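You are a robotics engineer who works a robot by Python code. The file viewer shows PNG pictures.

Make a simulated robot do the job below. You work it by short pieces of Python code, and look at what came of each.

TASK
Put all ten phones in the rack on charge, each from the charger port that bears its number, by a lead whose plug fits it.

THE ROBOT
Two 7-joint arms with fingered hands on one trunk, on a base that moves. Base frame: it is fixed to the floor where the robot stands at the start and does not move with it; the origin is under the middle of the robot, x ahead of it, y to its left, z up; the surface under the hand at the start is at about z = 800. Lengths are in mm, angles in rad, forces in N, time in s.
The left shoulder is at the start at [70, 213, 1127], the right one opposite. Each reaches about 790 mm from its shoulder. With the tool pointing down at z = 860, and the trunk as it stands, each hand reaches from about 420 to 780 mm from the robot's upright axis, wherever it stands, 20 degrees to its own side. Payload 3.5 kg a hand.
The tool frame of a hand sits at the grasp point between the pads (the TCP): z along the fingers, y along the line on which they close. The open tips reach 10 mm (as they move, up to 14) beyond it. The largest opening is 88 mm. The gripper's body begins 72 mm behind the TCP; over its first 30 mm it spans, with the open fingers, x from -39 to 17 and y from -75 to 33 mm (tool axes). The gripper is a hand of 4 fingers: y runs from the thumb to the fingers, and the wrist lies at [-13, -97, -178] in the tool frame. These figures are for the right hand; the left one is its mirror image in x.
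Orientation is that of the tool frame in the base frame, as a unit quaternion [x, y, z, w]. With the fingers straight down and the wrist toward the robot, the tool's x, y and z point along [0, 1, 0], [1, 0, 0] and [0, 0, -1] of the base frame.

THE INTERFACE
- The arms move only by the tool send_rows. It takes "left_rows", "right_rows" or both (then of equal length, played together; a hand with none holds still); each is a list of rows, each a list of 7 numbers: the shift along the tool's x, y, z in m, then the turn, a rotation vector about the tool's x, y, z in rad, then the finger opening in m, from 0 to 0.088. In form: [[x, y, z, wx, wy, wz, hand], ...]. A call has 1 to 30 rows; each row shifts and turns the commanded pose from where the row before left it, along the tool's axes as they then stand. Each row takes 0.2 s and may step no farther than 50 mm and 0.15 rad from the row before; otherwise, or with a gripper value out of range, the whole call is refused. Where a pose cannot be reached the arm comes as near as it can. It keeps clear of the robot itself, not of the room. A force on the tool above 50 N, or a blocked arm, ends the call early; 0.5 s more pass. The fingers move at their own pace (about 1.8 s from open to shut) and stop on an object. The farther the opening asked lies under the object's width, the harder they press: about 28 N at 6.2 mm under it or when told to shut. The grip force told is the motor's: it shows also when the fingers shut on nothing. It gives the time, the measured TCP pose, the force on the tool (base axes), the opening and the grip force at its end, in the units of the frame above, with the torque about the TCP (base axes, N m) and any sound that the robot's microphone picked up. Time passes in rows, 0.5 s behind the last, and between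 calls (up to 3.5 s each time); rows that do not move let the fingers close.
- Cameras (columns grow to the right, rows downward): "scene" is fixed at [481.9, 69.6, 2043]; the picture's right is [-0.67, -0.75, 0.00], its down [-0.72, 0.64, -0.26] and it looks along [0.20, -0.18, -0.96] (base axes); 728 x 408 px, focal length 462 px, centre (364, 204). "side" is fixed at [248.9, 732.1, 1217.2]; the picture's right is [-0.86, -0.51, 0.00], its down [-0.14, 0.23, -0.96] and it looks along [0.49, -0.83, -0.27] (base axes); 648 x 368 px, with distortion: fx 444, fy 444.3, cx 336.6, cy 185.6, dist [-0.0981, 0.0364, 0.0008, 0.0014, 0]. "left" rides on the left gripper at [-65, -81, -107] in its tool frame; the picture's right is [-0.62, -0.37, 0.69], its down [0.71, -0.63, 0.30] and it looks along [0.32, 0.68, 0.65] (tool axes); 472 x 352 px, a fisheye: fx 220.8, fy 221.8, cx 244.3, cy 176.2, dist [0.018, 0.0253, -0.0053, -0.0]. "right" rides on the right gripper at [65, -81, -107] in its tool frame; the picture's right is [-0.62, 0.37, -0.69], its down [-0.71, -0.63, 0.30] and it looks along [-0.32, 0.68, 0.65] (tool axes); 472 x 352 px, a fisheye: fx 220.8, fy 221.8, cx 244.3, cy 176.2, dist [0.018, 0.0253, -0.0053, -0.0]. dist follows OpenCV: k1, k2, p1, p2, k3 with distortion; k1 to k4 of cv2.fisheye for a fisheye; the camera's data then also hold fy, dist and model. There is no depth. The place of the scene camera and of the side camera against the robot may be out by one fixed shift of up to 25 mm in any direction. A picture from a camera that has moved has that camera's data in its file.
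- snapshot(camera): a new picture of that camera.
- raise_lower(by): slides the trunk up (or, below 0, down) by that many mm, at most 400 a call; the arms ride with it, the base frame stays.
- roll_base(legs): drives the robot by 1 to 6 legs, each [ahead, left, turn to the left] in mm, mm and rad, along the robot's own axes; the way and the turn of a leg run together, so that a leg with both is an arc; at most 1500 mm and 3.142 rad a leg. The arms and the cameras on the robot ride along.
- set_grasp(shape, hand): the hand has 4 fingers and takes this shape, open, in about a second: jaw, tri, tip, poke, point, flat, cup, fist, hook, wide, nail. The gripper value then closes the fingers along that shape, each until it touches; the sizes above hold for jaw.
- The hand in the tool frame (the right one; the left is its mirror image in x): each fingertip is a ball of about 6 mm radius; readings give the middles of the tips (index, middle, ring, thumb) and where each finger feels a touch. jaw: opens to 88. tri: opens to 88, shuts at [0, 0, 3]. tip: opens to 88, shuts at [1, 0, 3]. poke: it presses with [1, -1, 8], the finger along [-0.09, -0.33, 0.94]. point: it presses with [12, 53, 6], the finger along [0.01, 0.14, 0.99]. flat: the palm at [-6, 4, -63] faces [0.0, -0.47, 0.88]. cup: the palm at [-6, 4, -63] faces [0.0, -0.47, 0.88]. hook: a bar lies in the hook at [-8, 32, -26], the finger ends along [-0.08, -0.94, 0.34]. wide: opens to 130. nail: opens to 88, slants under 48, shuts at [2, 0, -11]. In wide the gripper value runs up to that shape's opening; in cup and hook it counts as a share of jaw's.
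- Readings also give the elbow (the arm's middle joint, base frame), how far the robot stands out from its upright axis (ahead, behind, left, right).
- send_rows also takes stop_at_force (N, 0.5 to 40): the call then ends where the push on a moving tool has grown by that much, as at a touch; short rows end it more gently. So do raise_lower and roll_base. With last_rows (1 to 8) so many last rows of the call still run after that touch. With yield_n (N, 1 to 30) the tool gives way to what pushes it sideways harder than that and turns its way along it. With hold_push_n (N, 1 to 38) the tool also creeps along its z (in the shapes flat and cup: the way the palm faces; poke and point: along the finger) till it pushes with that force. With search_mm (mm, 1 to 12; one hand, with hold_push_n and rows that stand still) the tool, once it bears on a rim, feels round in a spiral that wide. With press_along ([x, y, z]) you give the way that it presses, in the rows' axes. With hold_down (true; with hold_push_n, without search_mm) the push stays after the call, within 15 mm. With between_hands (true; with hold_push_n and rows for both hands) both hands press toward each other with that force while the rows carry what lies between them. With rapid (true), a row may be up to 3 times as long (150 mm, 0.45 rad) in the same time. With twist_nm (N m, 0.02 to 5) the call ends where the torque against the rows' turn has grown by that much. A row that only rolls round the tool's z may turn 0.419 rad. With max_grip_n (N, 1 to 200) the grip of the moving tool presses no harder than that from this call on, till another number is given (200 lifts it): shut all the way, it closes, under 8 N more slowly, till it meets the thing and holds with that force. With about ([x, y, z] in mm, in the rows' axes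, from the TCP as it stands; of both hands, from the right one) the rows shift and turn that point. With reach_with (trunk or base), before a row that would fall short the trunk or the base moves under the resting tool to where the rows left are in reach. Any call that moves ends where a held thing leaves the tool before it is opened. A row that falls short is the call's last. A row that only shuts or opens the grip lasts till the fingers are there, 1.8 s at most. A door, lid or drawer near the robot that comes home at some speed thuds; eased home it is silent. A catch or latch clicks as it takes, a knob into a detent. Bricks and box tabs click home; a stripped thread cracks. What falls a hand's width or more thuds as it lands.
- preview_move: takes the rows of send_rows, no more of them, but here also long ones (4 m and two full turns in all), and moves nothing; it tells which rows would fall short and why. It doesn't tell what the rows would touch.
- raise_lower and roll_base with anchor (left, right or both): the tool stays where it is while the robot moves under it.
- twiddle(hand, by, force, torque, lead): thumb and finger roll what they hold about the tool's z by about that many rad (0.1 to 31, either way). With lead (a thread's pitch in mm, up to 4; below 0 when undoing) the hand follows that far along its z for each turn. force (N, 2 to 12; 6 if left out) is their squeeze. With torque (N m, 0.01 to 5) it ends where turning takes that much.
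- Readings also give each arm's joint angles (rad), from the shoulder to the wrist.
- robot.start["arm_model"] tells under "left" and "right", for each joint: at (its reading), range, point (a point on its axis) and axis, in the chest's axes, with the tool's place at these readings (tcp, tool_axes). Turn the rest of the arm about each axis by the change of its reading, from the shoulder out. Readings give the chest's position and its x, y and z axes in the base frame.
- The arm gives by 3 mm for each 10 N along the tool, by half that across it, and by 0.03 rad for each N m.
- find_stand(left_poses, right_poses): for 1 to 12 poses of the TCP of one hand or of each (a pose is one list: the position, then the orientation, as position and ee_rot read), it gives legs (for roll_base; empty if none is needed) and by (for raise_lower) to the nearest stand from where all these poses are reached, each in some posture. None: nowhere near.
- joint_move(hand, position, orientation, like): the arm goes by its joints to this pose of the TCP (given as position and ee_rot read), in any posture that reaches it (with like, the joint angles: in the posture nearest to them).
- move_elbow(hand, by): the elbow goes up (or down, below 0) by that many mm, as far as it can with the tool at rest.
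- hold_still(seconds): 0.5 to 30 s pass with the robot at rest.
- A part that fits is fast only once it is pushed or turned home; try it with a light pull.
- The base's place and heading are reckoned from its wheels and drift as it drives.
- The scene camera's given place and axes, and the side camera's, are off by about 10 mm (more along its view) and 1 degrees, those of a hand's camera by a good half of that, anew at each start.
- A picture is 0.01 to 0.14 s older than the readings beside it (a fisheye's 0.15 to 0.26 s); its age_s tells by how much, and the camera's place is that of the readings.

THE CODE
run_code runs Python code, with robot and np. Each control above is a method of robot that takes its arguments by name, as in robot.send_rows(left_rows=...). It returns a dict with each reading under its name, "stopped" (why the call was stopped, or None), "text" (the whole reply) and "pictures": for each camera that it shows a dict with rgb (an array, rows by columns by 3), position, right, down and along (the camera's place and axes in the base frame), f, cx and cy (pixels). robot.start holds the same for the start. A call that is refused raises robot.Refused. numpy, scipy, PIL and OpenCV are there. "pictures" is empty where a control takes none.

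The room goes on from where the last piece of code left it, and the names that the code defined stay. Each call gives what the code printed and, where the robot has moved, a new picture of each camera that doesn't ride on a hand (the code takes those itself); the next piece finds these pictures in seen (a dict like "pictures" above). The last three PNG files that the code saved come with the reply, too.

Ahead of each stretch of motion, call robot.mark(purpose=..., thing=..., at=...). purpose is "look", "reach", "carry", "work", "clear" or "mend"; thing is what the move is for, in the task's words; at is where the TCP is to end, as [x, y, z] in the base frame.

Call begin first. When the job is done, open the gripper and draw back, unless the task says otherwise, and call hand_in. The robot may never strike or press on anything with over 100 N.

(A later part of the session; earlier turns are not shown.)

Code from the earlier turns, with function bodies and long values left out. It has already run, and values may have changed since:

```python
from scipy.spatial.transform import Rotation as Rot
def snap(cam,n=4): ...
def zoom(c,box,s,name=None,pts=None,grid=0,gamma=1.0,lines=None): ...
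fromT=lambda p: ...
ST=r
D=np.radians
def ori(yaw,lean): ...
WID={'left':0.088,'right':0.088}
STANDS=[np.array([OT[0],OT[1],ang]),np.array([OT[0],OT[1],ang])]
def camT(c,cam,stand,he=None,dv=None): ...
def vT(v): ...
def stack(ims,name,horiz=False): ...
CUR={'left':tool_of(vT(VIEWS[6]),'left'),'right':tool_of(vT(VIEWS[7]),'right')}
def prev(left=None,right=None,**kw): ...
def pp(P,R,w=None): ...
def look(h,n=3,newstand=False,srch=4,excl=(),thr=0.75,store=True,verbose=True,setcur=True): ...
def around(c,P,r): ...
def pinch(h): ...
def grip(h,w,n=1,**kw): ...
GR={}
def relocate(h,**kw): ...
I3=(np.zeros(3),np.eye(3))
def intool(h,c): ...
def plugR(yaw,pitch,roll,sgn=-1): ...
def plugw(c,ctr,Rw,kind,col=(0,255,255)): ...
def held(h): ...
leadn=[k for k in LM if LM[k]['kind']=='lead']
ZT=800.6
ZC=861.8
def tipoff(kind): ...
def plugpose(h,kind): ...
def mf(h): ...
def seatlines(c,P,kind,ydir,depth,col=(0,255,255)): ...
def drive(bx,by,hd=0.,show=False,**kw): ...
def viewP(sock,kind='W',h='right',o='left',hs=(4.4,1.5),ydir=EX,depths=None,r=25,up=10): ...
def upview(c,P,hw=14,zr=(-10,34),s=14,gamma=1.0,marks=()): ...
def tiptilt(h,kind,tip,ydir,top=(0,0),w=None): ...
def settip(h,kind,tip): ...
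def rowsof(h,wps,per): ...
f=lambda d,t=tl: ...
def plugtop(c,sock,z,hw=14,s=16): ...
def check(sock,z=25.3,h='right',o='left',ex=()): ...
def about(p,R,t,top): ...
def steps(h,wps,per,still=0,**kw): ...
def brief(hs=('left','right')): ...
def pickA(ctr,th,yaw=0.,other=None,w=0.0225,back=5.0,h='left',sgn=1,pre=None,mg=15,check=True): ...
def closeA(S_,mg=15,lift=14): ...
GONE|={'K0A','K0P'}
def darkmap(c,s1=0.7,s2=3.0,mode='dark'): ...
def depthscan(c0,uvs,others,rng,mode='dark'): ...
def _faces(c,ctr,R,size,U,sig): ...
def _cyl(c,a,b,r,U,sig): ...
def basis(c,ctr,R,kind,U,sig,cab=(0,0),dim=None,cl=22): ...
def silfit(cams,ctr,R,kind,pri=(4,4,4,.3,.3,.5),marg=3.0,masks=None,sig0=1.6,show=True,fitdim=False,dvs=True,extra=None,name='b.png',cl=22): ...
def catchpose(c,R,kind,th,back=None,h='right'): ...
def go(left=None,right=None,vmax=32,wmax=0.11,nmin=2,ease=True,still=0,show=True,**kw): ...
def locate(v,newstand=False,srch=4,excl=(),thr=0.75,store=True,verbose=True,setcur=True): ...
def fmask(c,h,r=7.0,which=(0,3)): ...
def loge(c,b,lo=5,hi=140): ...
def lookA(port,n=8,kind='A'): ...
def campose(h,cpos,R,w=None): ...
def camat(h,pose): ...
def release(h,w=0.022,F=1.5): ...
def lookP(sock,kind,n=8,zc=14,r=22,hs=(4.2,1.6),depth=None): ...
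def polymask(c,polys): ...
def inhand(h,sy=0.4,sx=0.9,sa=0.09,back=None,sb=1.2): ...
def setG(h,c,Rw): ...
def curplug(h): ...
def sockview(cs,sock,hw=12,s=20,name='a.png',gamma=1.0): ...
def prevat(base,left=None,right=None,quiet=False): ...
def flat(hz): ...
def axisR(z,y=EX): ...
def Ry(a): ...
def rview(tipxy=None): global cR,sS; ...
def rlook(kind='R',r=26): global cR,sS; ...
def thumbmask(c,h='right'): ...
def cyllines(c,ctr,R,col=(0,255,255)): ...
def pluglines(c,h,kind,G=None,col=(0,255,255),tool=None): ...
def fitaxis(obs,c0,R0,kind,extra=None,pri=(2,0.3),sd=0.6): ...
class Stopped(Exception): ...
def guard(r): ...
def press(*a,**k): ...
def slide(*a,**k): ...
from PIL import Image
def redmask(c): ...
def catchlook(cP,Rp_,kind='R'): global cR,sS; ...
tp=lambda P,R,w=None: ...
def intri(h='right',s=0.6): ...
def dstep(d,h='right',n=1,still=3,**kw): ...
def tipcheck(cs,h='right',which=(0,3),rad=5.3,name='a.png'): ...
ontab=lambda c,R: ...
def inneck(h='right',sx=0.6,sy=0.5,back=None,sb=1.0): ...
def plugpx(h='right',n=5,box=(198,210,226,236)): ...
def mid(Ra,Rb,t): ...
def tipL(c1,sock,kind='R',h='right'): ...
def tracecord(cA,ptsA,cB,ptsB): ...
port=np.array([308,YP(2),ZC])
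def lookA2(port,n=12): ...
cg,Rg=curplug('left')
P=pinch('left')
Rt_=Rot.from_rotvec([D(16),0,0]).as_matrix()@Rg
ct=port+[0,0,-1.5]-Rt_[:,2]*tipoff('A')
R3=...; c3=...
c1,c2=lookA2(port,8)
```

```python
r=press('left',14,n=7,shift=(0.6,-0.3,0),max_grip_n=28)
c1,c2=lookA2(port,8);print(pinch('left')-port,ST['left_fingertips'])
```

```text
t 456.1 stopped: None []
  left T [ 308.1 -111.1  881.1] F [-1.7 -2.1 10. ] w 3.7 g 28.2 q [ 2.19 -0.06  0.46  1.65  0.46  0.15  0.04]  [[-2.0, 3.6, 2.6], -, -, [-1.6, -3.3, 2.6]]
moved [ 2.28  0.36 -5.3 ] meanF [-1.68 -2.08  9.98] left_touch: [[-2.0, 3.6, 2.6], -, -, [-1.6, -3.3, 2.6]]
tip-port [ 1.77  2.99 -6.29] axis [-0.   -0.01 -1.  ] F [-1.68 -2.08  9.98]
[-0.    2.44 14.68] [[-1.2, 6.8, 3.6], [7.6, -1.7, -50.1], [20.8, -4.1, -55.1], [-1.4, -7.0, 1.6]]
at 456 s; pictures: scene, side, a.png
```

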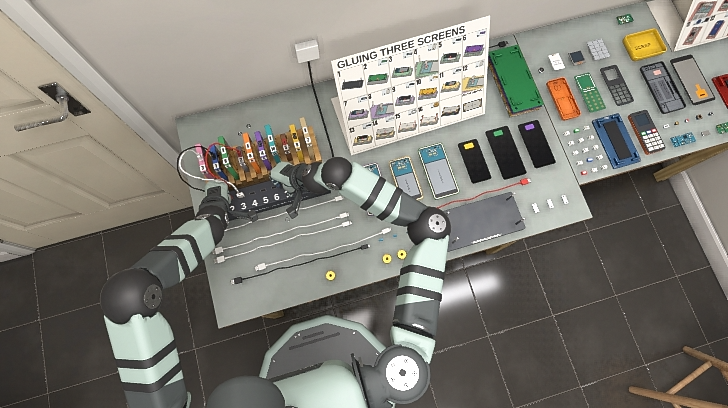

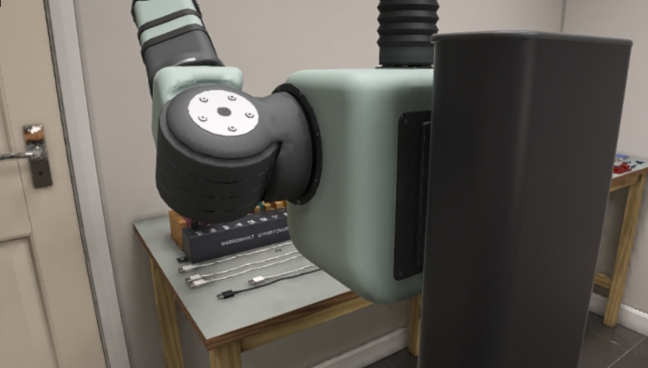

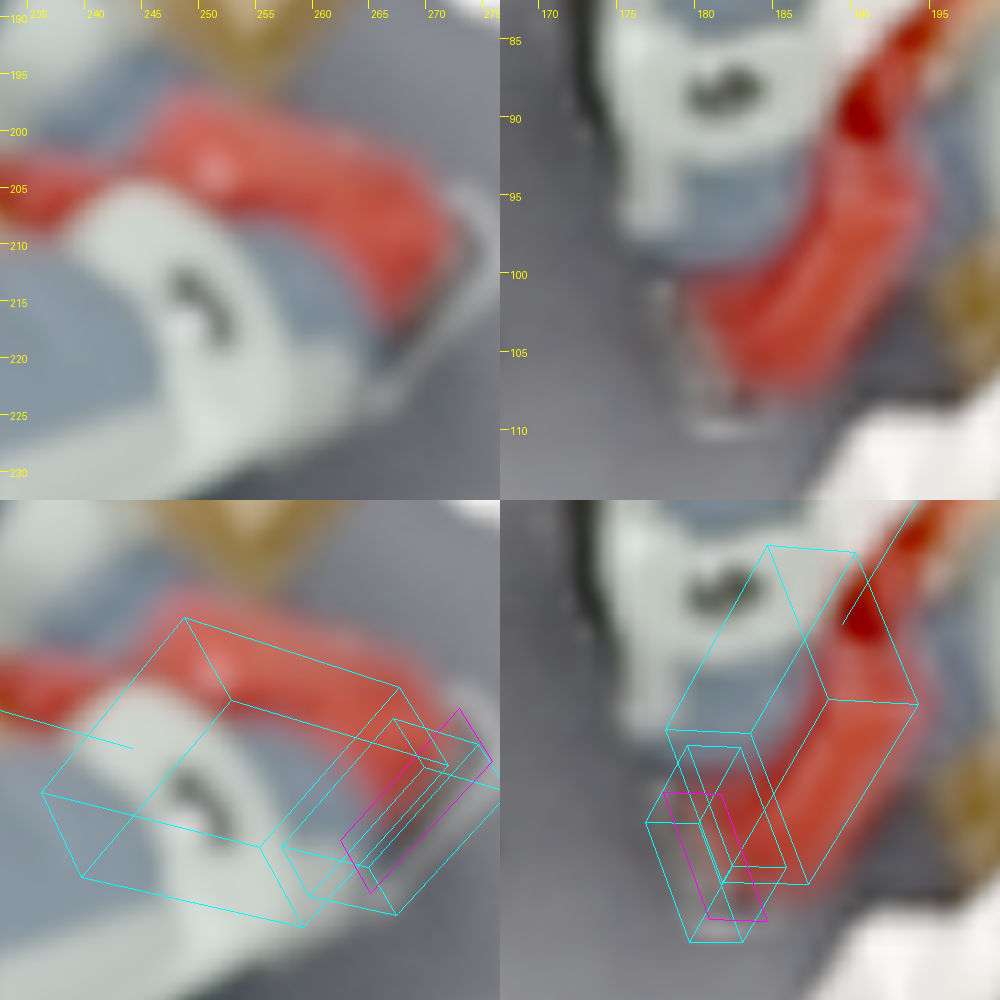

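```python
r=press('left',17,n=7,shift=(-0.5,-0.5,0),max_grip_n=28)
print([l for l in r['text'].split('\n') if 'heard' in l])
c1,c2=lookA2(port,8)
```

```text
t 457.7 stopped: None ['heard: snap']
  left T [ 308.  -112.8  876.4] F [-2.2 -2.1 13.4] w 3.7 g 28.4 q [ 2.17 -0.06  0.45  1.64  0.46  0.16  0.04]  [[-2.2, 4.2, 3.0], -, -, [-1.3, -3.5, 2.5]]
moved [-0.17 -1.66 -4.7 ] meanF [-2.18 -2.13 13.41] left_touch: [[-2.2, 4.2, 3.0], -, -, [-1.3, -3.5, 2.5]]
['heard: snap']
tip-port [  1.27   2.07 -10.72] axis [ 0.   -0.01 -1.  ] F [-2.18 -2.13 13.41]
at 458 s; pictures: scene, side, a.png
```

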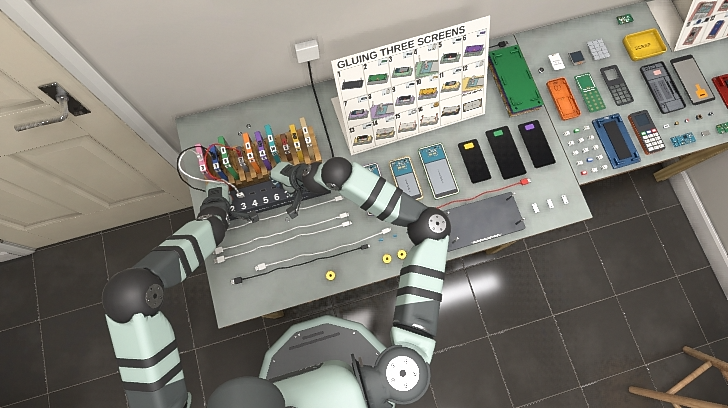

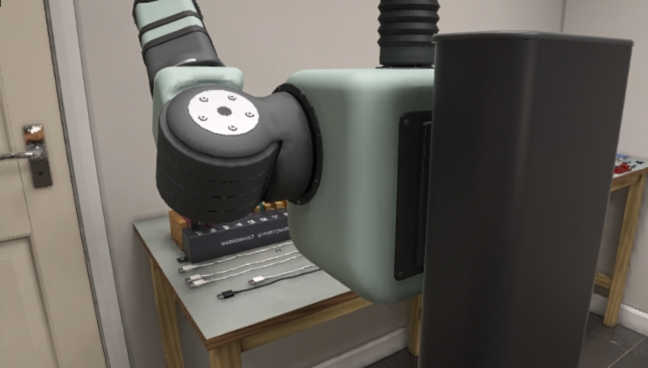

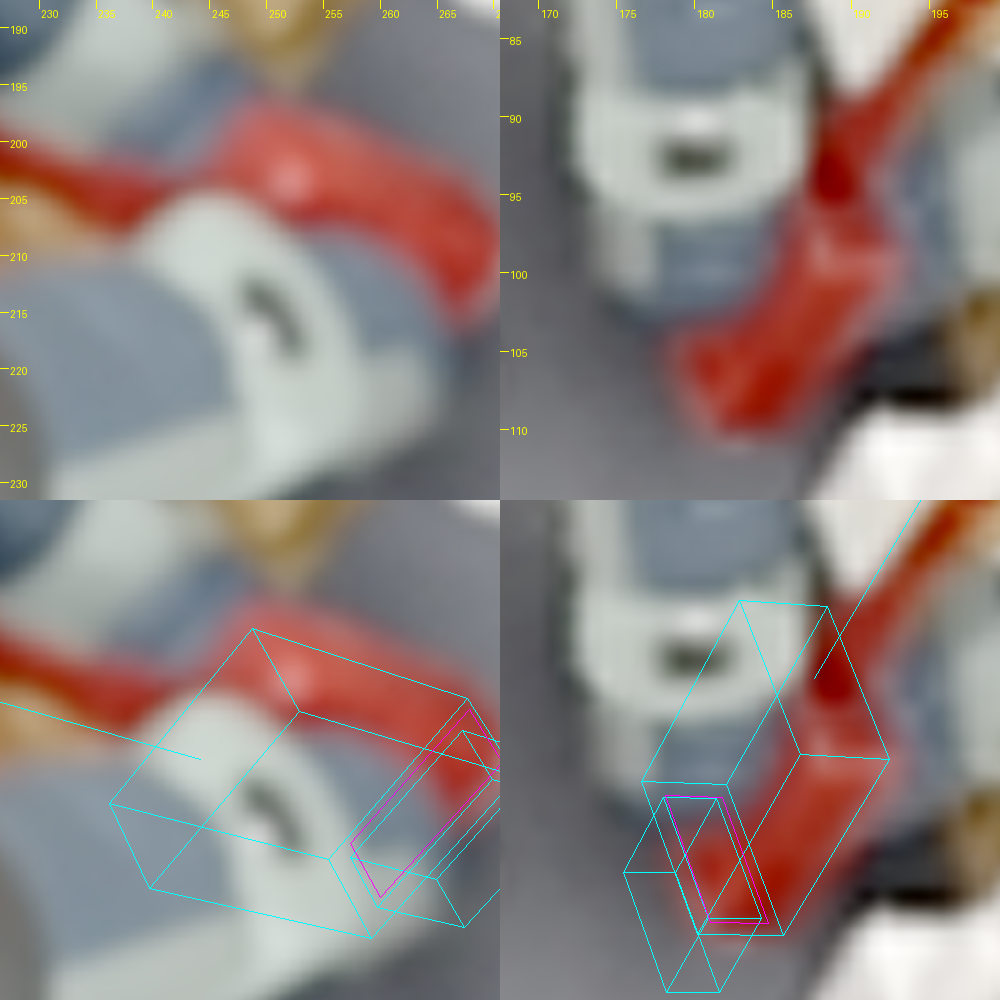

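```python
release('left',0.022)
p,R=CUR['left']
wp=[(p+[0,2,18],R,0.022),(p+[-3,5,40],R,0.022),(p+[-50,8,58],R,0.022),(p+[-110,5,70],mid(R,ori(0,D(20)),0.5),0.022)]
r=prev(left=wp,vmax=20)
guard(go(left=wp,vmax=20,stop_at_force=None) if False else go(left=wp,vmax=20))
cL=look('left',6,excl=leadn,store=False);cR=look('right',6,excl=leadn,store=False)
stack([Image.fromarray(np.clip(c['rgb'],0,255).astype(np.uint8)).resize((708,528),Image.BICUBIC) for c in (cL,cR)],'a.png',True)
print(leadn,GONE)
```

```text
t 459.0 stopped: None []
  left T [ 306.7 -110.4  878.9] F [-0.3 -2.7  5.8] w 4.2 g 12.3 q [ 2.19 -0.06  0.45  1.66  0.47  0.15  0.04]  [[-3.9, 3.4, 3.3], -, -, [-3.3, -3.3, 4.0]]
moved [-1.21  2.41  2.5 ] meanF [-0.35 -2.68  5.75] left_touch: [[-3.9, 3.4, 3.3], -, -, [-3.3, -3.3, 4.0]]
t 461.0 stopped: None []
  left T [ 306.7 -110.8  879. ] F [-0.4 -1.2  0.1] w 21.9 g 0.0 q [ 2.19 -0.06  0.46  1.65  0.47  0.15  0.04] 
10 ['every row is in reach']
t 463.4 stopped: None []
  left T [ 196.9 -105.5  947. ] F [ 0.3  0.1 -0.5] w 21.9 g 0.1 q [ 2.56 -0.14  0.62  2.09  0.68  0.07  0.29] 
left n 22 inl 22 med 0.18 dv [ 3.54  2.52 -0.62] [-6.65 -2.71  3.02] sd [0.34 0.4  0.33]
  pinch at [ 199.81 -101.67  943.47] was [ 196.12 -100.51  944.63] dR [ 1.42  2.06 -0.48]
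right n 21 inl 21 med 0.18 dv [ 1.02  3.03 -2.31] [ 1.61 -2.49  1.19] sd [0.26 0.32 0.26]
  pinch at [ 277.56 -254.89  916.56] was [ 276.62 -255.37  917.21] dR [-0.71  0.73 -0.3 ]
['W0A', 'W0P', 'W1A', 'W1P', 'W2A', 'W2P', 'W3A', 'W3P', 'W4A', 'W4P', 'K1A', 'K1P', 'R1A', 'R1P', 'K0A', 'K0P'] {'W3A', 'W4A', 'K0A', 'top0', 'K0P', 'W3P'}
at 463 s; pictures: scene, side, a.png
```

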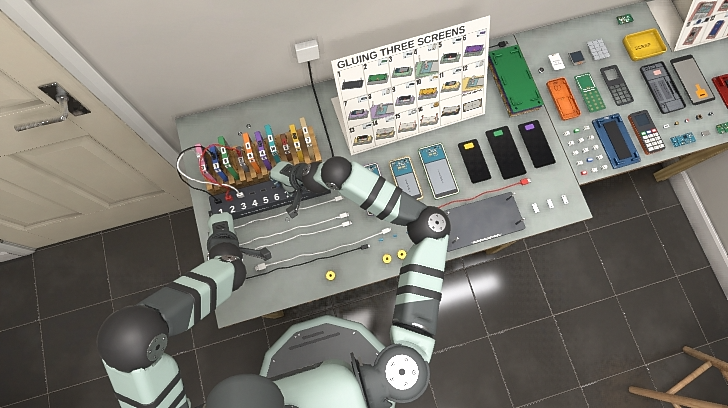

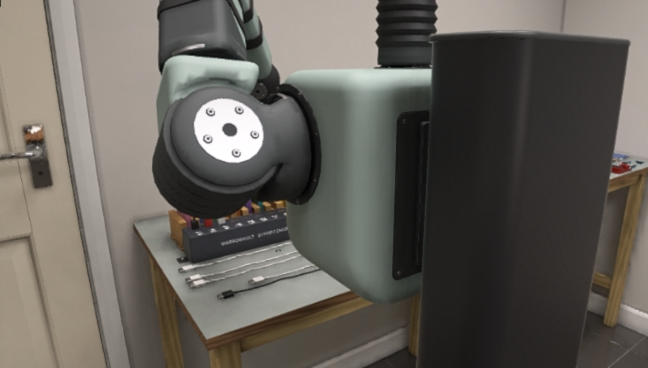

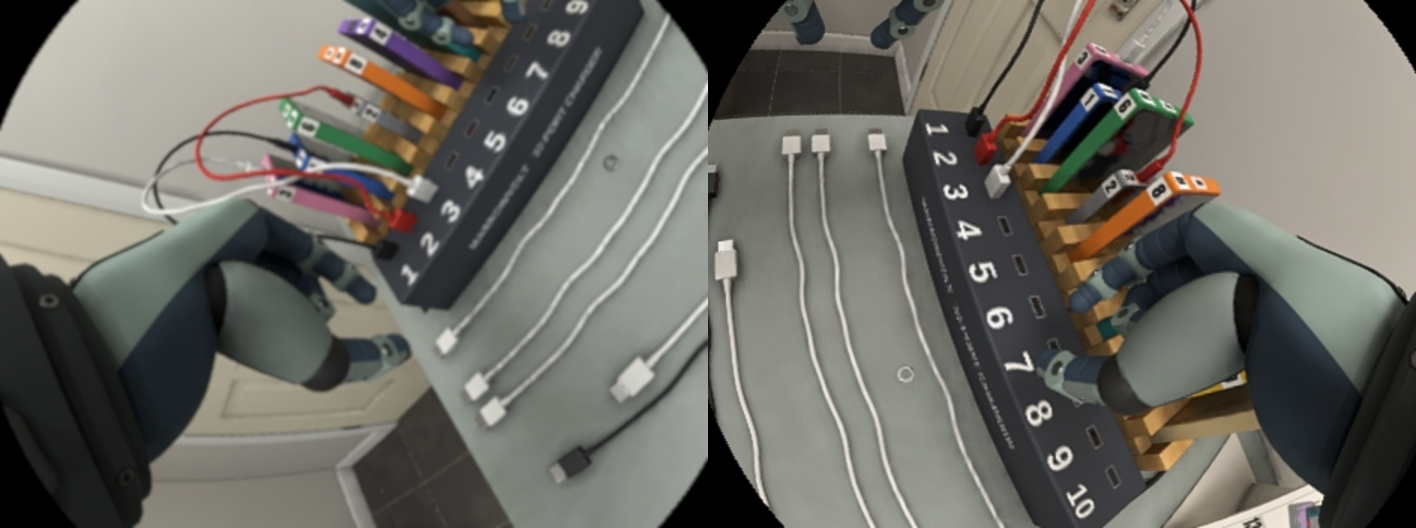

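```python
GONE|={'R1A','R1P'}
cK,RK=silfit([(cL,1.0)],np.array([100.6,-72.4,ZT+3.7]),plugR(0,0,0,1),'A',extra=flat(3.7),cl=14)
sC=camT(snap('scene',6),'scene',STANDS[0])
for b in [(-335,-300),(-335,-330),(-345,-350)]:
    Pg=np.array([cK[0],cK[1]-5.5,0]);R=ori(0,D(36))
    Lh=pp([97,-190,1097],ori(0,D(8)));Rc=pp([97,-215,822],ori(0,D(28)))
    print(b,prevat(b,left=[pp(Pg+[0,0,ZT+60],R),pp(Pg+[0,0,ZT+4],R),pp([97,-130,950],ori(0,D(22))),Lh,Lh],right=[pp([150,-400,900],ori(0,D(20)))]*4+[Rc]))
```

```text
ctr [100.57 -72.86 804.3 ] axis [0.01 1.   0.  ] width dir [ 1.   -0.01  0.01] 
 q [ 0.   -0.03 -0.46] [-0.83  0.04 -0.78] sd [0.1  0.17 0.18] [0.63 0.56 0.47] dim [ 7.2 15.1 19.2] px [0.01 0.  ] cost 51.4
(-335, -300) 25 ['every row is in reach']
(-335, -300) True
(-335, -330) 25 ['every row is in reach']
(-335, -330) True
(-345, -350) 26 ['every row is in reach']
(-345, -350) True
at 463 s; pictures: scene, side, b.png
```

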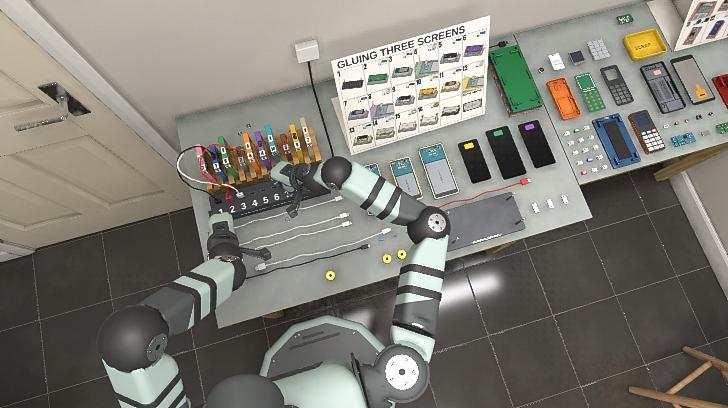

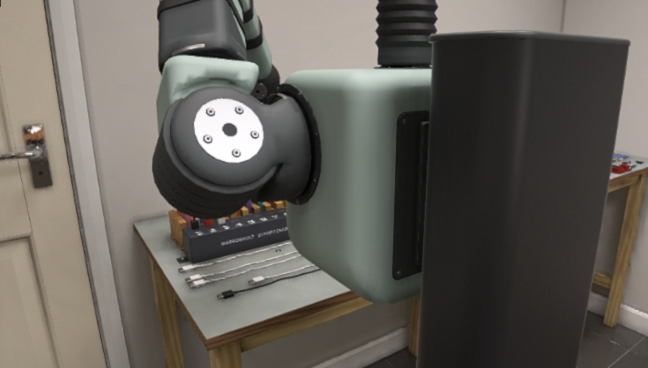

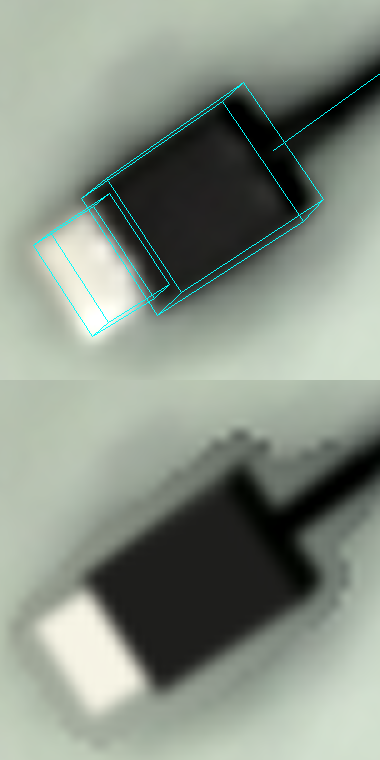

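```python
b=(-335,-255)
ok=prevat(b,left=[pp(Pg+[0,0,ZT+60],R),pp(Pg+[0,0,ZT+4],R),pp([97,-130,950],ori(0,D(22))),Lh,Lh],right=[pp([150,-370,900],ori(0,D(20)))]*4+[Rc])
if not ok: b=(-335,-300)
robot.mark(purpose='reach',thing='black lead, large plug',at=fromT(Pg+[0,0,ZT+6]).tolist())
guard(drive(*b));cL=relocate('left',excl=leadn);cR=look('right',4,excl=leadn,store=False)
Rw8=pp([150,-380,905],ori(D(5),D(20)),0.024)
SA=pickA(cK,D(36),yaw=0.,back=5.2,other=[Rw8])
```

```text
(-335, -255) 24 ['every row is in reach']
drive: stopped None baseT [-334.13 -255.45    0.  ] []
left n 23 inl 22 med 0.15 dv [-1.94  1.26  0.91] [-0.39 -0.02 -4.33] sd [0.45 0.74 0.42]
baseT [-336.04 -252.49    0.  ]
  pinch at [ 144.01 -176.38  944.32] was [ 145.49 -176.89  944.02] dR [ 1.96 -0.63 -1.84]
right n 26 inl 24 med 0.22 dv [0.65 0.62 0.26] [ 1.66 -1.52  1.68] sd [0.3  0.38 0.38]
  pinch at [ 224.88 -330.18  918.12] was [ 223.3  -330.3   917.66] dR [ 1.86 -2.5  -1.22]
8 ['every row is in reach']
t 467.2 stopped: None []
  left T [101.6 -80.7 820.2] F [ 0.2 -0.6 -0.1] w 21.9 g 0.0 q [ 2.02 -0.28  0.55  2.08  1.21  0.33  0.45] 
  right T [ 148.7 -383.4  909.4] F [ 0.8 -0.3  0.4] w 25.9 g 0.0 q [ 1.31  0.93  1.94  2.12  1.16  0.46 -0.54] 
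left n 7 inl 6 med 0.22 dv [0.99 0.45 1.16] [ 0.76 -0.18  4.5 ] sd [0.71 0.51 0.43]
  pinch at [100.58 -76.97 817.28] was [100.57 -78.06 817.6 ] dR [-2.03  0.08 -0.65]
at 467 s; pictures: scene, side, a.png
```

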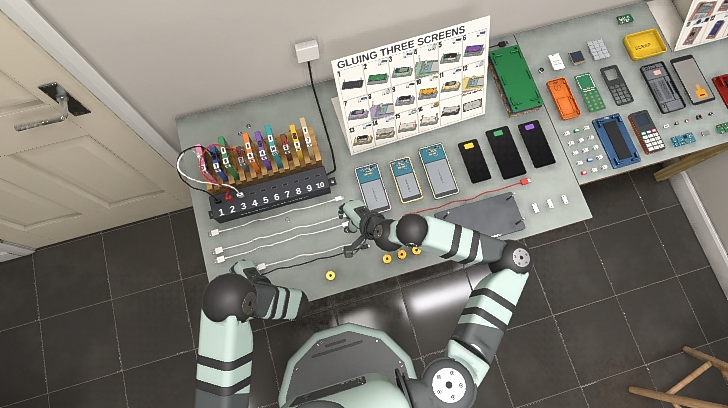

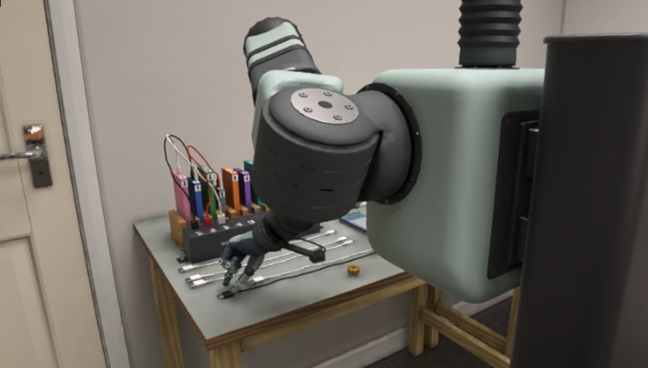

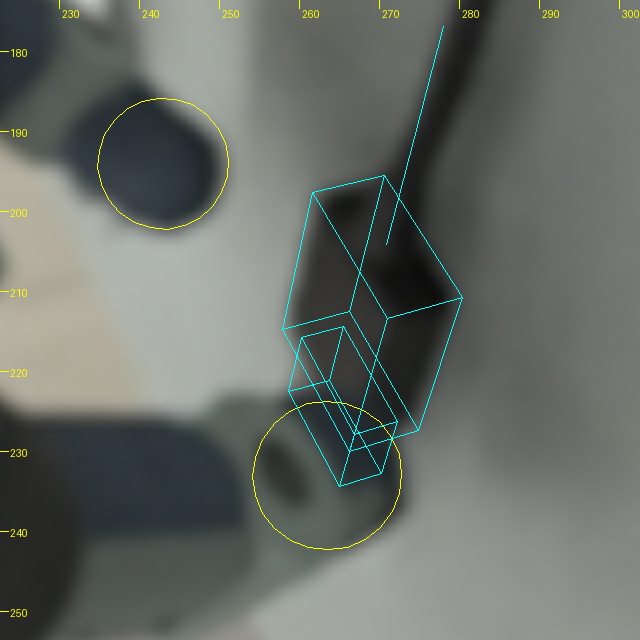

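```python
closeA(SA,mg=15,lift=14)
print(held('left'),ST['left_fingertips'],GR['left'])
```

```text
t 468.8 stopped stopped in row 5 (left hand): the force  [] cmd [ -0.    -1.1  -13.69] read [-0.23 -2.01 -9.9 ] F [-0.13 -0.4   0.1 ] g 0.0 None
touch at 6.688011633710289
t 469.9 stopped: None []
  left T [100.9 -83.3 809.1] F [-0.1 -0.2  0.8] w 12.0 g 6.5 q [ 1.99 -0.29  0.53  2.05  1.21  0.34  0.46]  [[0.4, 7.7, 3.7], -, -, [-0.3, -8.8, 1.8]]
t 471.0 stopped None [] cmd [ 0.  0. 14.] read [-1.39  0.99 14.6 ] F [-0.45  0.45  0.  ] g 6.7 left_touch: [[0.3, 9.0, 2.6], -, -, [-0.1, -7.9, 1.5]]
left_touch: [[0.3, 9.0, 2.6], -, -, [-0.1, -7.9, 1.5]] [[0.2, 11.2, 3.6], [7.0, -3.4, -49.4], [20.8, -4.3, -54.7], [-0.5, -12.5, 2.1]] (array([ 3.15, -0.7 ,  8.31]), array([[ 0.59,  0.  ,  0.81],
       [ 0.  ,  1.  ,  0.  ],
       [-0.81,  0.  ,  0.59]]))
at 471 s; pictures: scene, side, b.png
```

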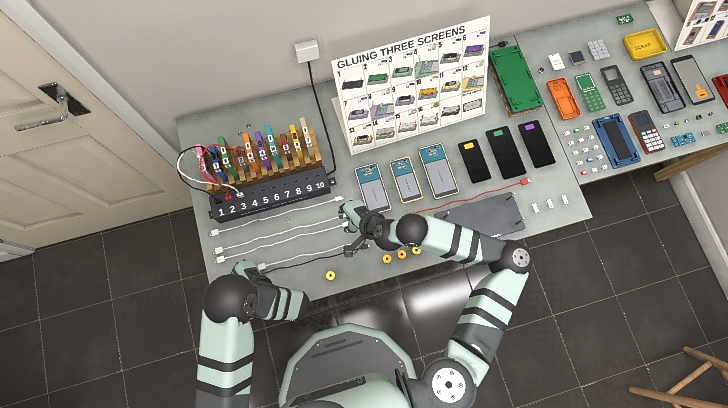

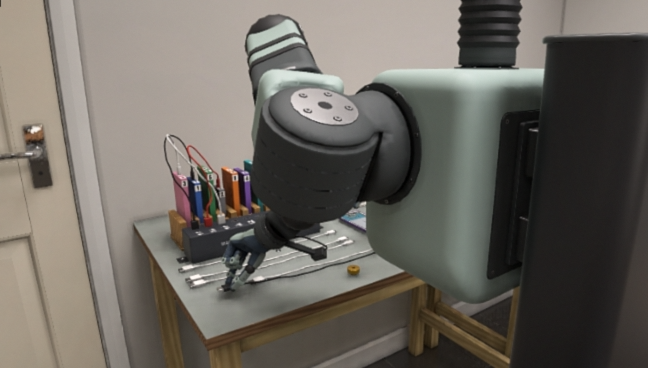

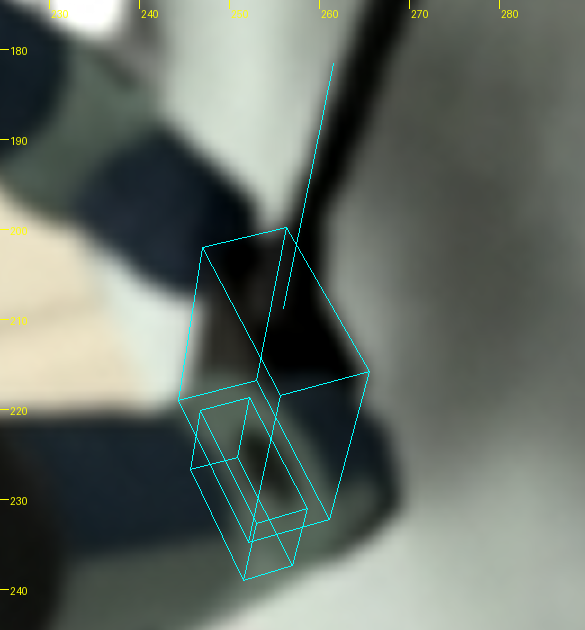

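```python
ca=intool('left',snap('left',8))
r=grip('left',0.0,n=3,max_grip_n=16);print(ST['left_fingertips'])
cb=intool('left',snap('left',8));b_=(228,175,285,240)
stack([zoom(loge(c,b_,5,200),b_,9,grid=10,lines=pluglines(c,'left','A',tool=I3)) for c in (ca,cb)],'b.png',True)
```

```text
t 471.6 stopped: None []
  left T [ 99.4 -82.4 823.7] F [ 0.1 -0.2 -0.1] w 12.3 g 7.3 q [ 2.03 -0.29  0.56  2.08  1.22  0.31  0.46]  [[-0.3, 8.5, 2.6], -, -, [-0.7, -8.5, 1.5]]
[[0.2, 11.2, 3.6], [7.4, -2.3, -49.1], [20.8, -4.3, -54.7], [-0.5, -12.5, 2.1]]
at 472 s; pictures: scene, side, b.png
```

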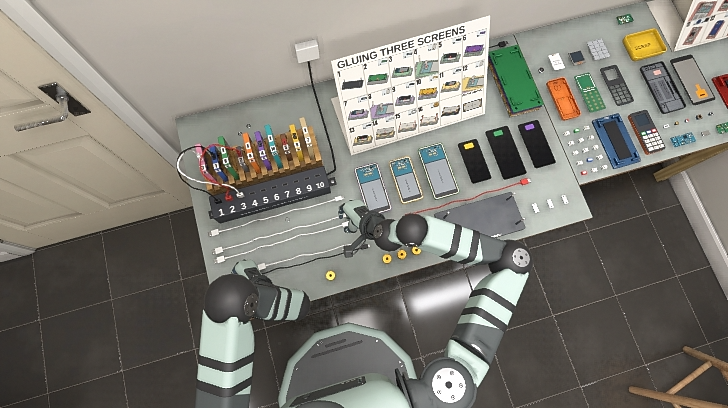

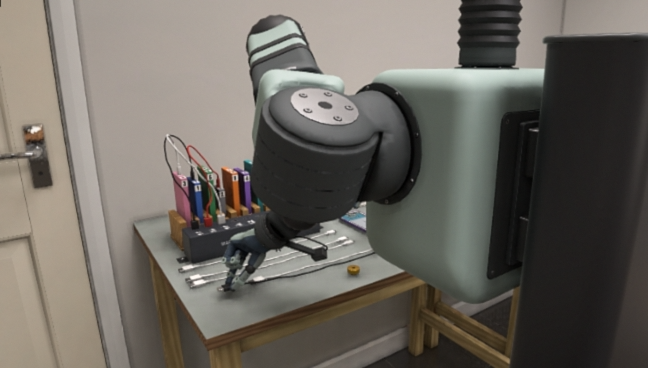

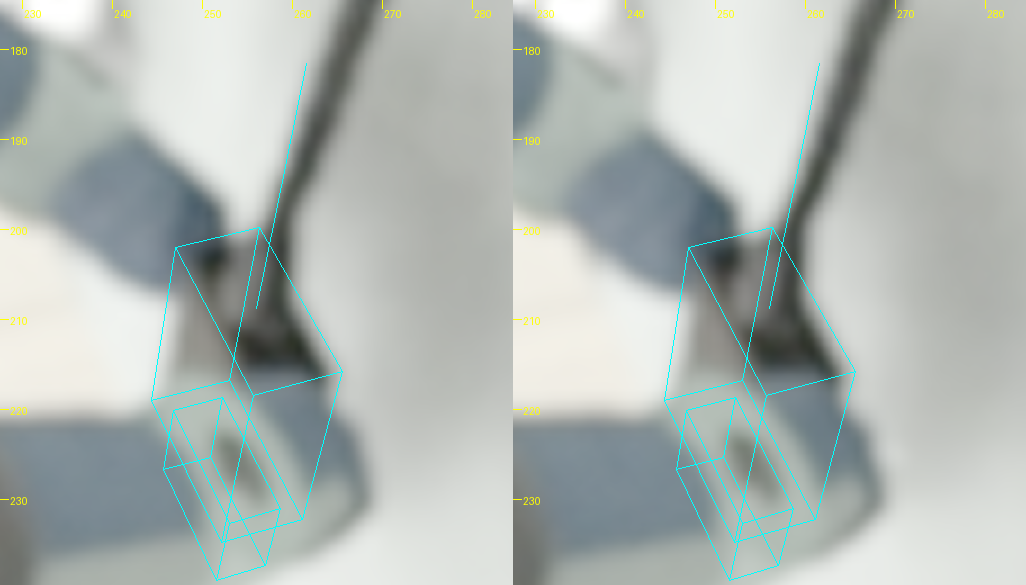

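```python
robot.mark(purpose='mend',thing='black lead, large plug',at=fromT(SA['Pg']+[0,0,ZT+6]).tolist())
steps('left',[pp(SA['Pg']+[0,1,ZT+6.5],SA['R'])],[3],stop_at_force=2.0)
grip('left',0.019,n=1)
press('left',2.5,n=3)
c=look('left',5,excl=leadn,store=False);print('pinch z',pinch('left')[2]-ZT)
cK2,RK2=silfit([(c,1.0)],cK,plugR(0,0,0,1),'A',extra=flat(3.7),cl=12,masks=[fmask(c,'left',7)],pri=(2,2,2,.1,.1,.1))
print('pinch-ctr',pinch('left')-cK2)
```

```text
t 472.7 stopped None [] cmd [  0.    1.  -13.1] read [  1.39   1.47 -12.  ] F [ 0.13  0.18 -0.4 ] g 7.2 left_touch: [[-0.3, 7.9, 3.0], -, -, [0.0, -8.9, 1.7]]
t 474.2 stopped: None []
  left T [100.9 -80.7 811.6] F [ 0.1 -0.1 -0.1] w 17.3 g 0.0 q [ 1.99 -0.3   0.53  2.05  1.21  0.34  0.47] 
t 475.2 stopped: None []
  left T [100.3 -81.1 809.2] F [-0.1  0.1  1.2] w 17.7 g 0.1 q [ 1.98 -0.3   0.53  2.05  1.21  0.34  0.47]  [[-2.2, 17.4, 10.4], -, -, -]
moved [-0.63 -0.31 -2.4 ] meanF [-0.08  0.08  1.15] left_touch: [[-2.2, 17.4, 10.4], -, -, -]
left n 7 inl 7 med 0.22 dv [0.78 1.42 0.13] [-2.19  1.77  3.83] sd [0.73 0.52 0.43]
  pinch at [100.6  -77.43 806.56] was [ 99.95 -77.37 804.7 ] dR [ 3.   -2.59 -2.7 ]
pinch z 5.958518191945927
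ctr [ 99.2  -71.87 804.3 ] axis [ 0.    1.   -0.01] width dir [ 1.   -0.   -0.01] 
 q [ 0.   -1.37  0.99] [-0.11 -0.55  0.39] sd [0.1  0.3  0.38] [1.74 0.43 0.52] dim [ 7.2 15.1 19.2] px [-0.01 -0.  ] cost 56.6
pinch-ctr [ 1.4  -5.56  2.26]
at 475 s; pictures: scene, side, b.png
```

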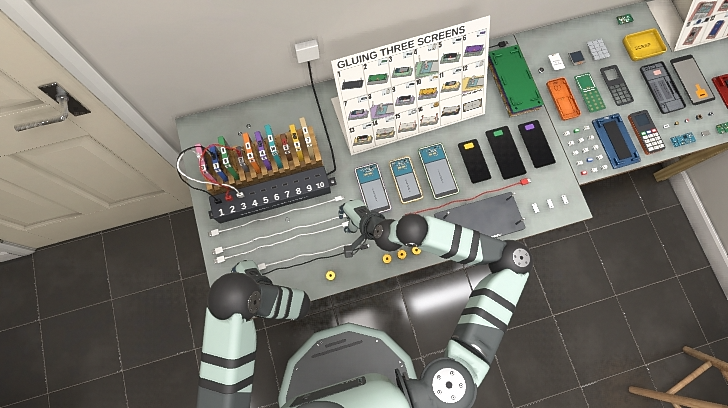

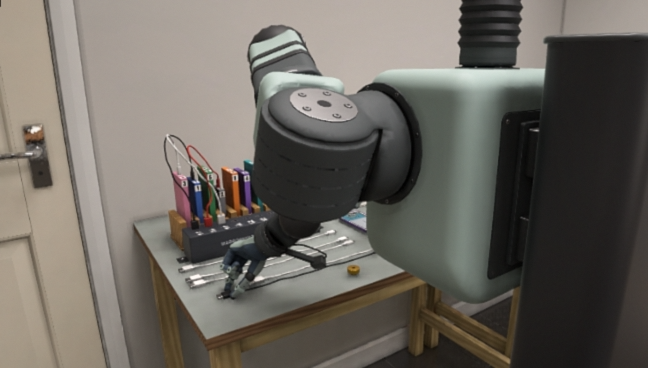

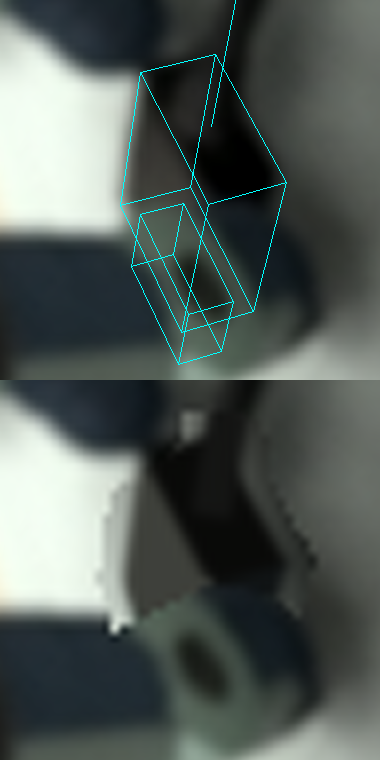

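```python
Rn=Rot.from_rotvec([0,-D(3),0]).as_matrix()@CUR['left'][1];print(Rn[:,1])
slide('left',3,[-1.2,0.3,0],n=2,still=2,Rn=Rn);print(held('left'))
WID['left']=0.0
press('left',3,n=6,max_grip_n=15);print(ST['left_fingertips'])
```

```text
[ 1.   -0.    0.05]
t 476.5 stopped: None []
  left T [ 99.7 -79.9 810.2] F [ 0.7 -1.1  4. ] w 17.7 g 0.0 q [ 1.97 -0.33  0.52  2.07  1.25  0.36  0.55]  [-, -, -, [-2.1, -17.7, 9.9]]
moved [-0.58  1.16  1.  ] meanF [ 0.75 -1.11  3.97]
left_touch: [-, -, -, [-2.1, -17.7, 9.9]]
t 478.4 stopped: None []
  left T [ 98.8 -80.1 808.4] F [-0.4 -0.2  2.8] w 11.3 g 15.1 q [ 1.97 -0.34  0.52  2.06  1.25  0.36  0.56]  [[-1.9, 8.9, 5.0], -, -, [1.2, -9.4, 1.8]]
moved [-0.89 -0.22 -1.8 ] meanF [-0.39 -0.17  2.8 ] left_touch: [[-1.9, 8.9, 5.0], -, -, [1.2, -9.4, 1.8]]
[[-0.9, 10.1, 3.9], [6.6, -1.9, -48.8], [21.6, -5.4, -54.6], [0.6, -11.9, 1.9]]
at 479 s; pictures: scene, side
```

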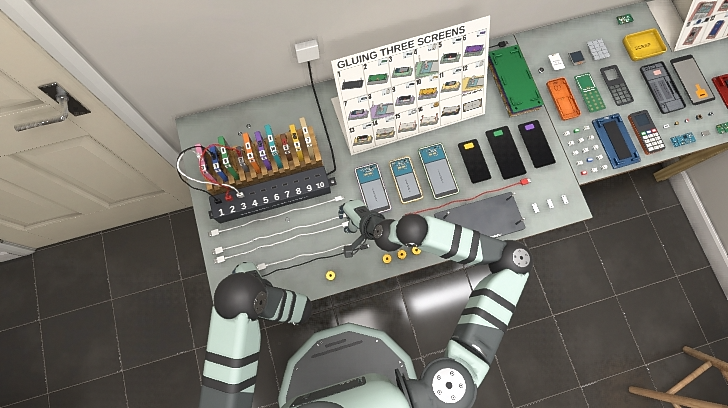

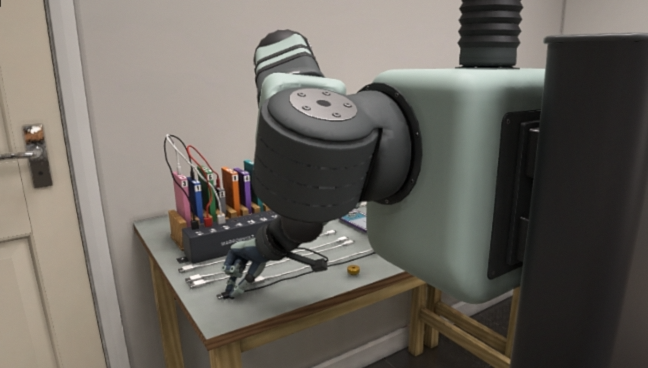

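```python
c=look('left',8,excl=leadn,store=False);print('pinch z',pinch('left')[2]-ZT)
b=around(c,cK2,26);e=loge(c,b,5,200)
cK3,RK3=silfit([(c,1.0)],cK2,plugR(0,0,0,1),'A',extra=lambda c_,R_:[(c_[2]-ZT-3.9)/0.7,R_[2,2]/0.05],cl=12,masks=[fmask(c,'left',6.5)],pri=(2,2,2,.1,.1,.3))
stack([zoom(e,b,10,grid=5),zoom(e,b,10,lines=plugw(c,cK3,RK3,'A'))],'a.png',True)
print('pinch-ctr',pinch('left')-cK3,RK3)
```

```text
left n 7 inl 7 med 0.23 dv [1.08 1.25 1.04] [-0.88 -2.22  0.89] sd [0.74 0.52 0.43]
  pinch at [ 99.37 -76.17 806.23] was [ 99.29 -76.49 805.73] dR [0.02 1.79 0.54]
pinch z 5.625643728373802
ctr [ 97.65 -71.38 804.67] axis [0.   1.   0.05] width dir [ 1.   -0.   -0.08] 
 q [ 0.36 -1.55  0.5 ] [-0.14  2.82  4.66] sd [0.46 0.91 1.12] [2.45 1.29 2.45] dim [ 7.2 15.1 19.2] px [ 0. -0.] cost 25.4
pinch-ctr [ 1.72 -4.79  1.56] [[ 0.08  1.    0.  ]
 [-0.05 -0.    1.  ]
 [ 1.   -0.08  0.05]]
at 479 s; pictures: b.png, a.png
```

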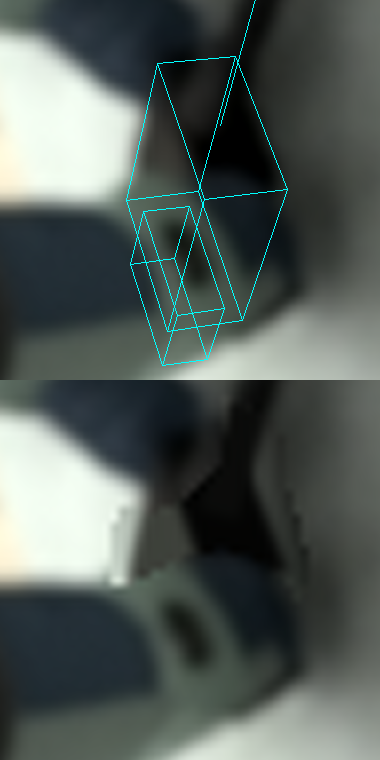

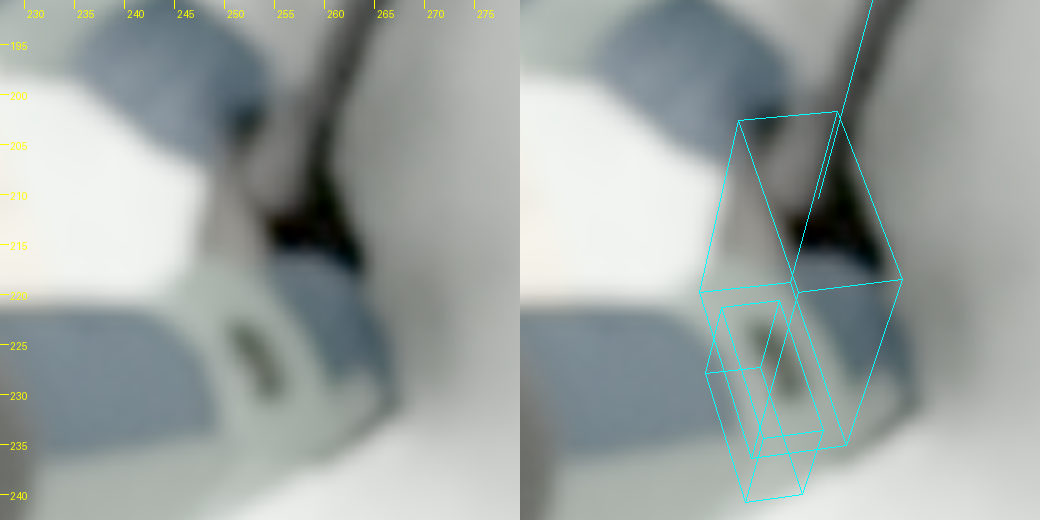

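```python
p,R=CUR['left'];setG('left',np.array([98.9,-71.6,ZT+3.8]),plugR(0,0,0,1));print(GR['left'])
robot.mark(purpose='carry',thing='black lead',at=fromT(Lh[0]).tolist())
r=guard(steps('left',[(p+[0,-2,20],R)],[3]))
print(ST['left_fingertips'])
cb=intool('left',snap('left',8));b_=(228,175,285,240)
stack([zoom(loge(cb,b_,5,200),b_,9,grid=10),zoom(loge(cb,b_,5,200),b_,9,grid=10,lines=pluglines(cb,'left','A',tool=I3))],'b.png',True)
```

```text
(array([ 2.63, -1.28,  7.95]), array([[ 0.59, -0.03,  0.81],
       [ 0.05,  1.  , -0.  ],
       [-0.81,  0.04,  0.59]]))
t 479.6 stopped None [] cmd [ 0. -2. 20.] read [ 0.22 -3.35 20.1 ] F [-0.22 -0.45  0.4 ] g 7.0 left_touch: [[-1.4, 7.0, 4.2], -, -, [-1.7, -9.5, 3.5]]
[[-2.1, 11.4, 4.2], [6.3, -1.3, -50.8], [21.0, -2.6, -55.7], [-1.9, -13.9, 3.5]]
at 480 s; pictures: scene, side, b.png
```

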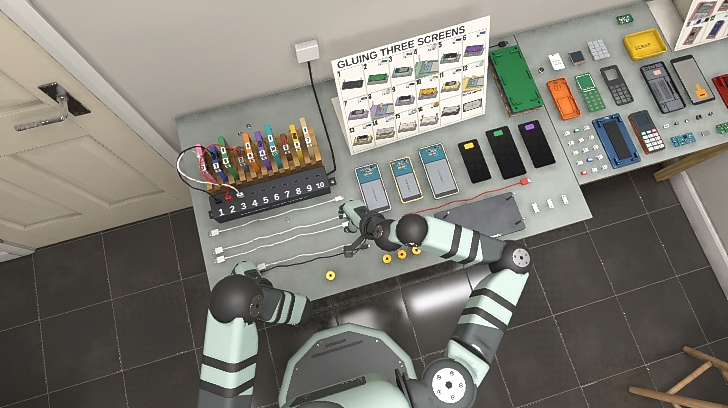

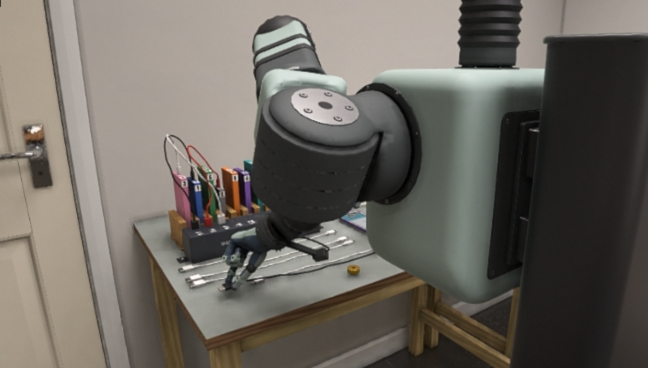

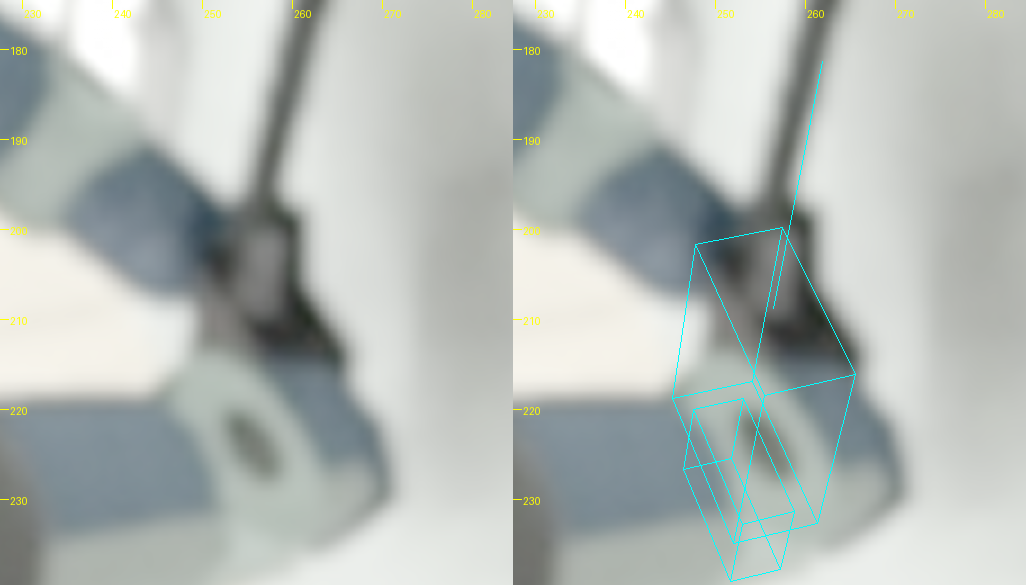

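```python
wl=[pp([98,-105,900],ori(0,D(28))),pp([98,-160,1010],ori(0,D(16))),pp([98,-200,1096],ori(0,D(8)))]
wr=[pp([150,-380,905],ori(D(5),D(20))),pp([135,-360,890],ori(D(3),D(22))),pp([115,-315,870],ori(0,D(25)))]
r=prev(left=wl,right=wr,vmax=26)
if 'every row' in r['text']:
    guard(go(left=wl,right=wr,vmax=26,still=3))
    cR=look('right',6,excl=leadn,store=False);cL=look('left',6,excl=leadn,store=False);sS=camT(snap('side',6),'side',STANDS[0])
    stack([Image.fromarray(np.clip(c['rgb'],0,255).astype(np.uint8)).resize((708,528),Image.BICUBIC) for c in (cL,cR)],'a.png',True)
```

```text
13 ['every row is in reach']
t 482.9 stopped: None []
  left T [  97.5 -202.  1098.4] F [ 0.  -0.  -0.3] w 8.4 g 6.9 q [ 2.75  0.17  1.08  2.03  1.11 -0.32  0.14]  [[-0.6, 7.4, 3.3], -, -, [0.1, -7.7, 2.7]]
  right T [ 112.9 -317.   873.8] F [0.4 0.6 0.1] w 25.9 g 0.1 q [ 1.23  0.78  1.83  2.23  1.13  0.74 -0.27] 
right n 22 inl 21 med 0.21 dv [4.   1.78 0.06] [1.23 0.86 3.08] sd [0.27 0.29 0.31]
  pinch at [ 116.67 -313.73  868.47] was [ 115. -315.  870.] dR [-2.71 -3.27 -0.21]
left n 31 inl 29 med 0.23 dv [ 2.57  0.18 -0.07] [ 2.49 -1.81  3.14] sd [0.59 0.63 0.53]
  pinch at [  98.91 -198.64 1094.76] was [  98. -200. 1096.] dR [-2.11  0.38  3.15]
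at 484 s; pictures: scene, side, a.png
```

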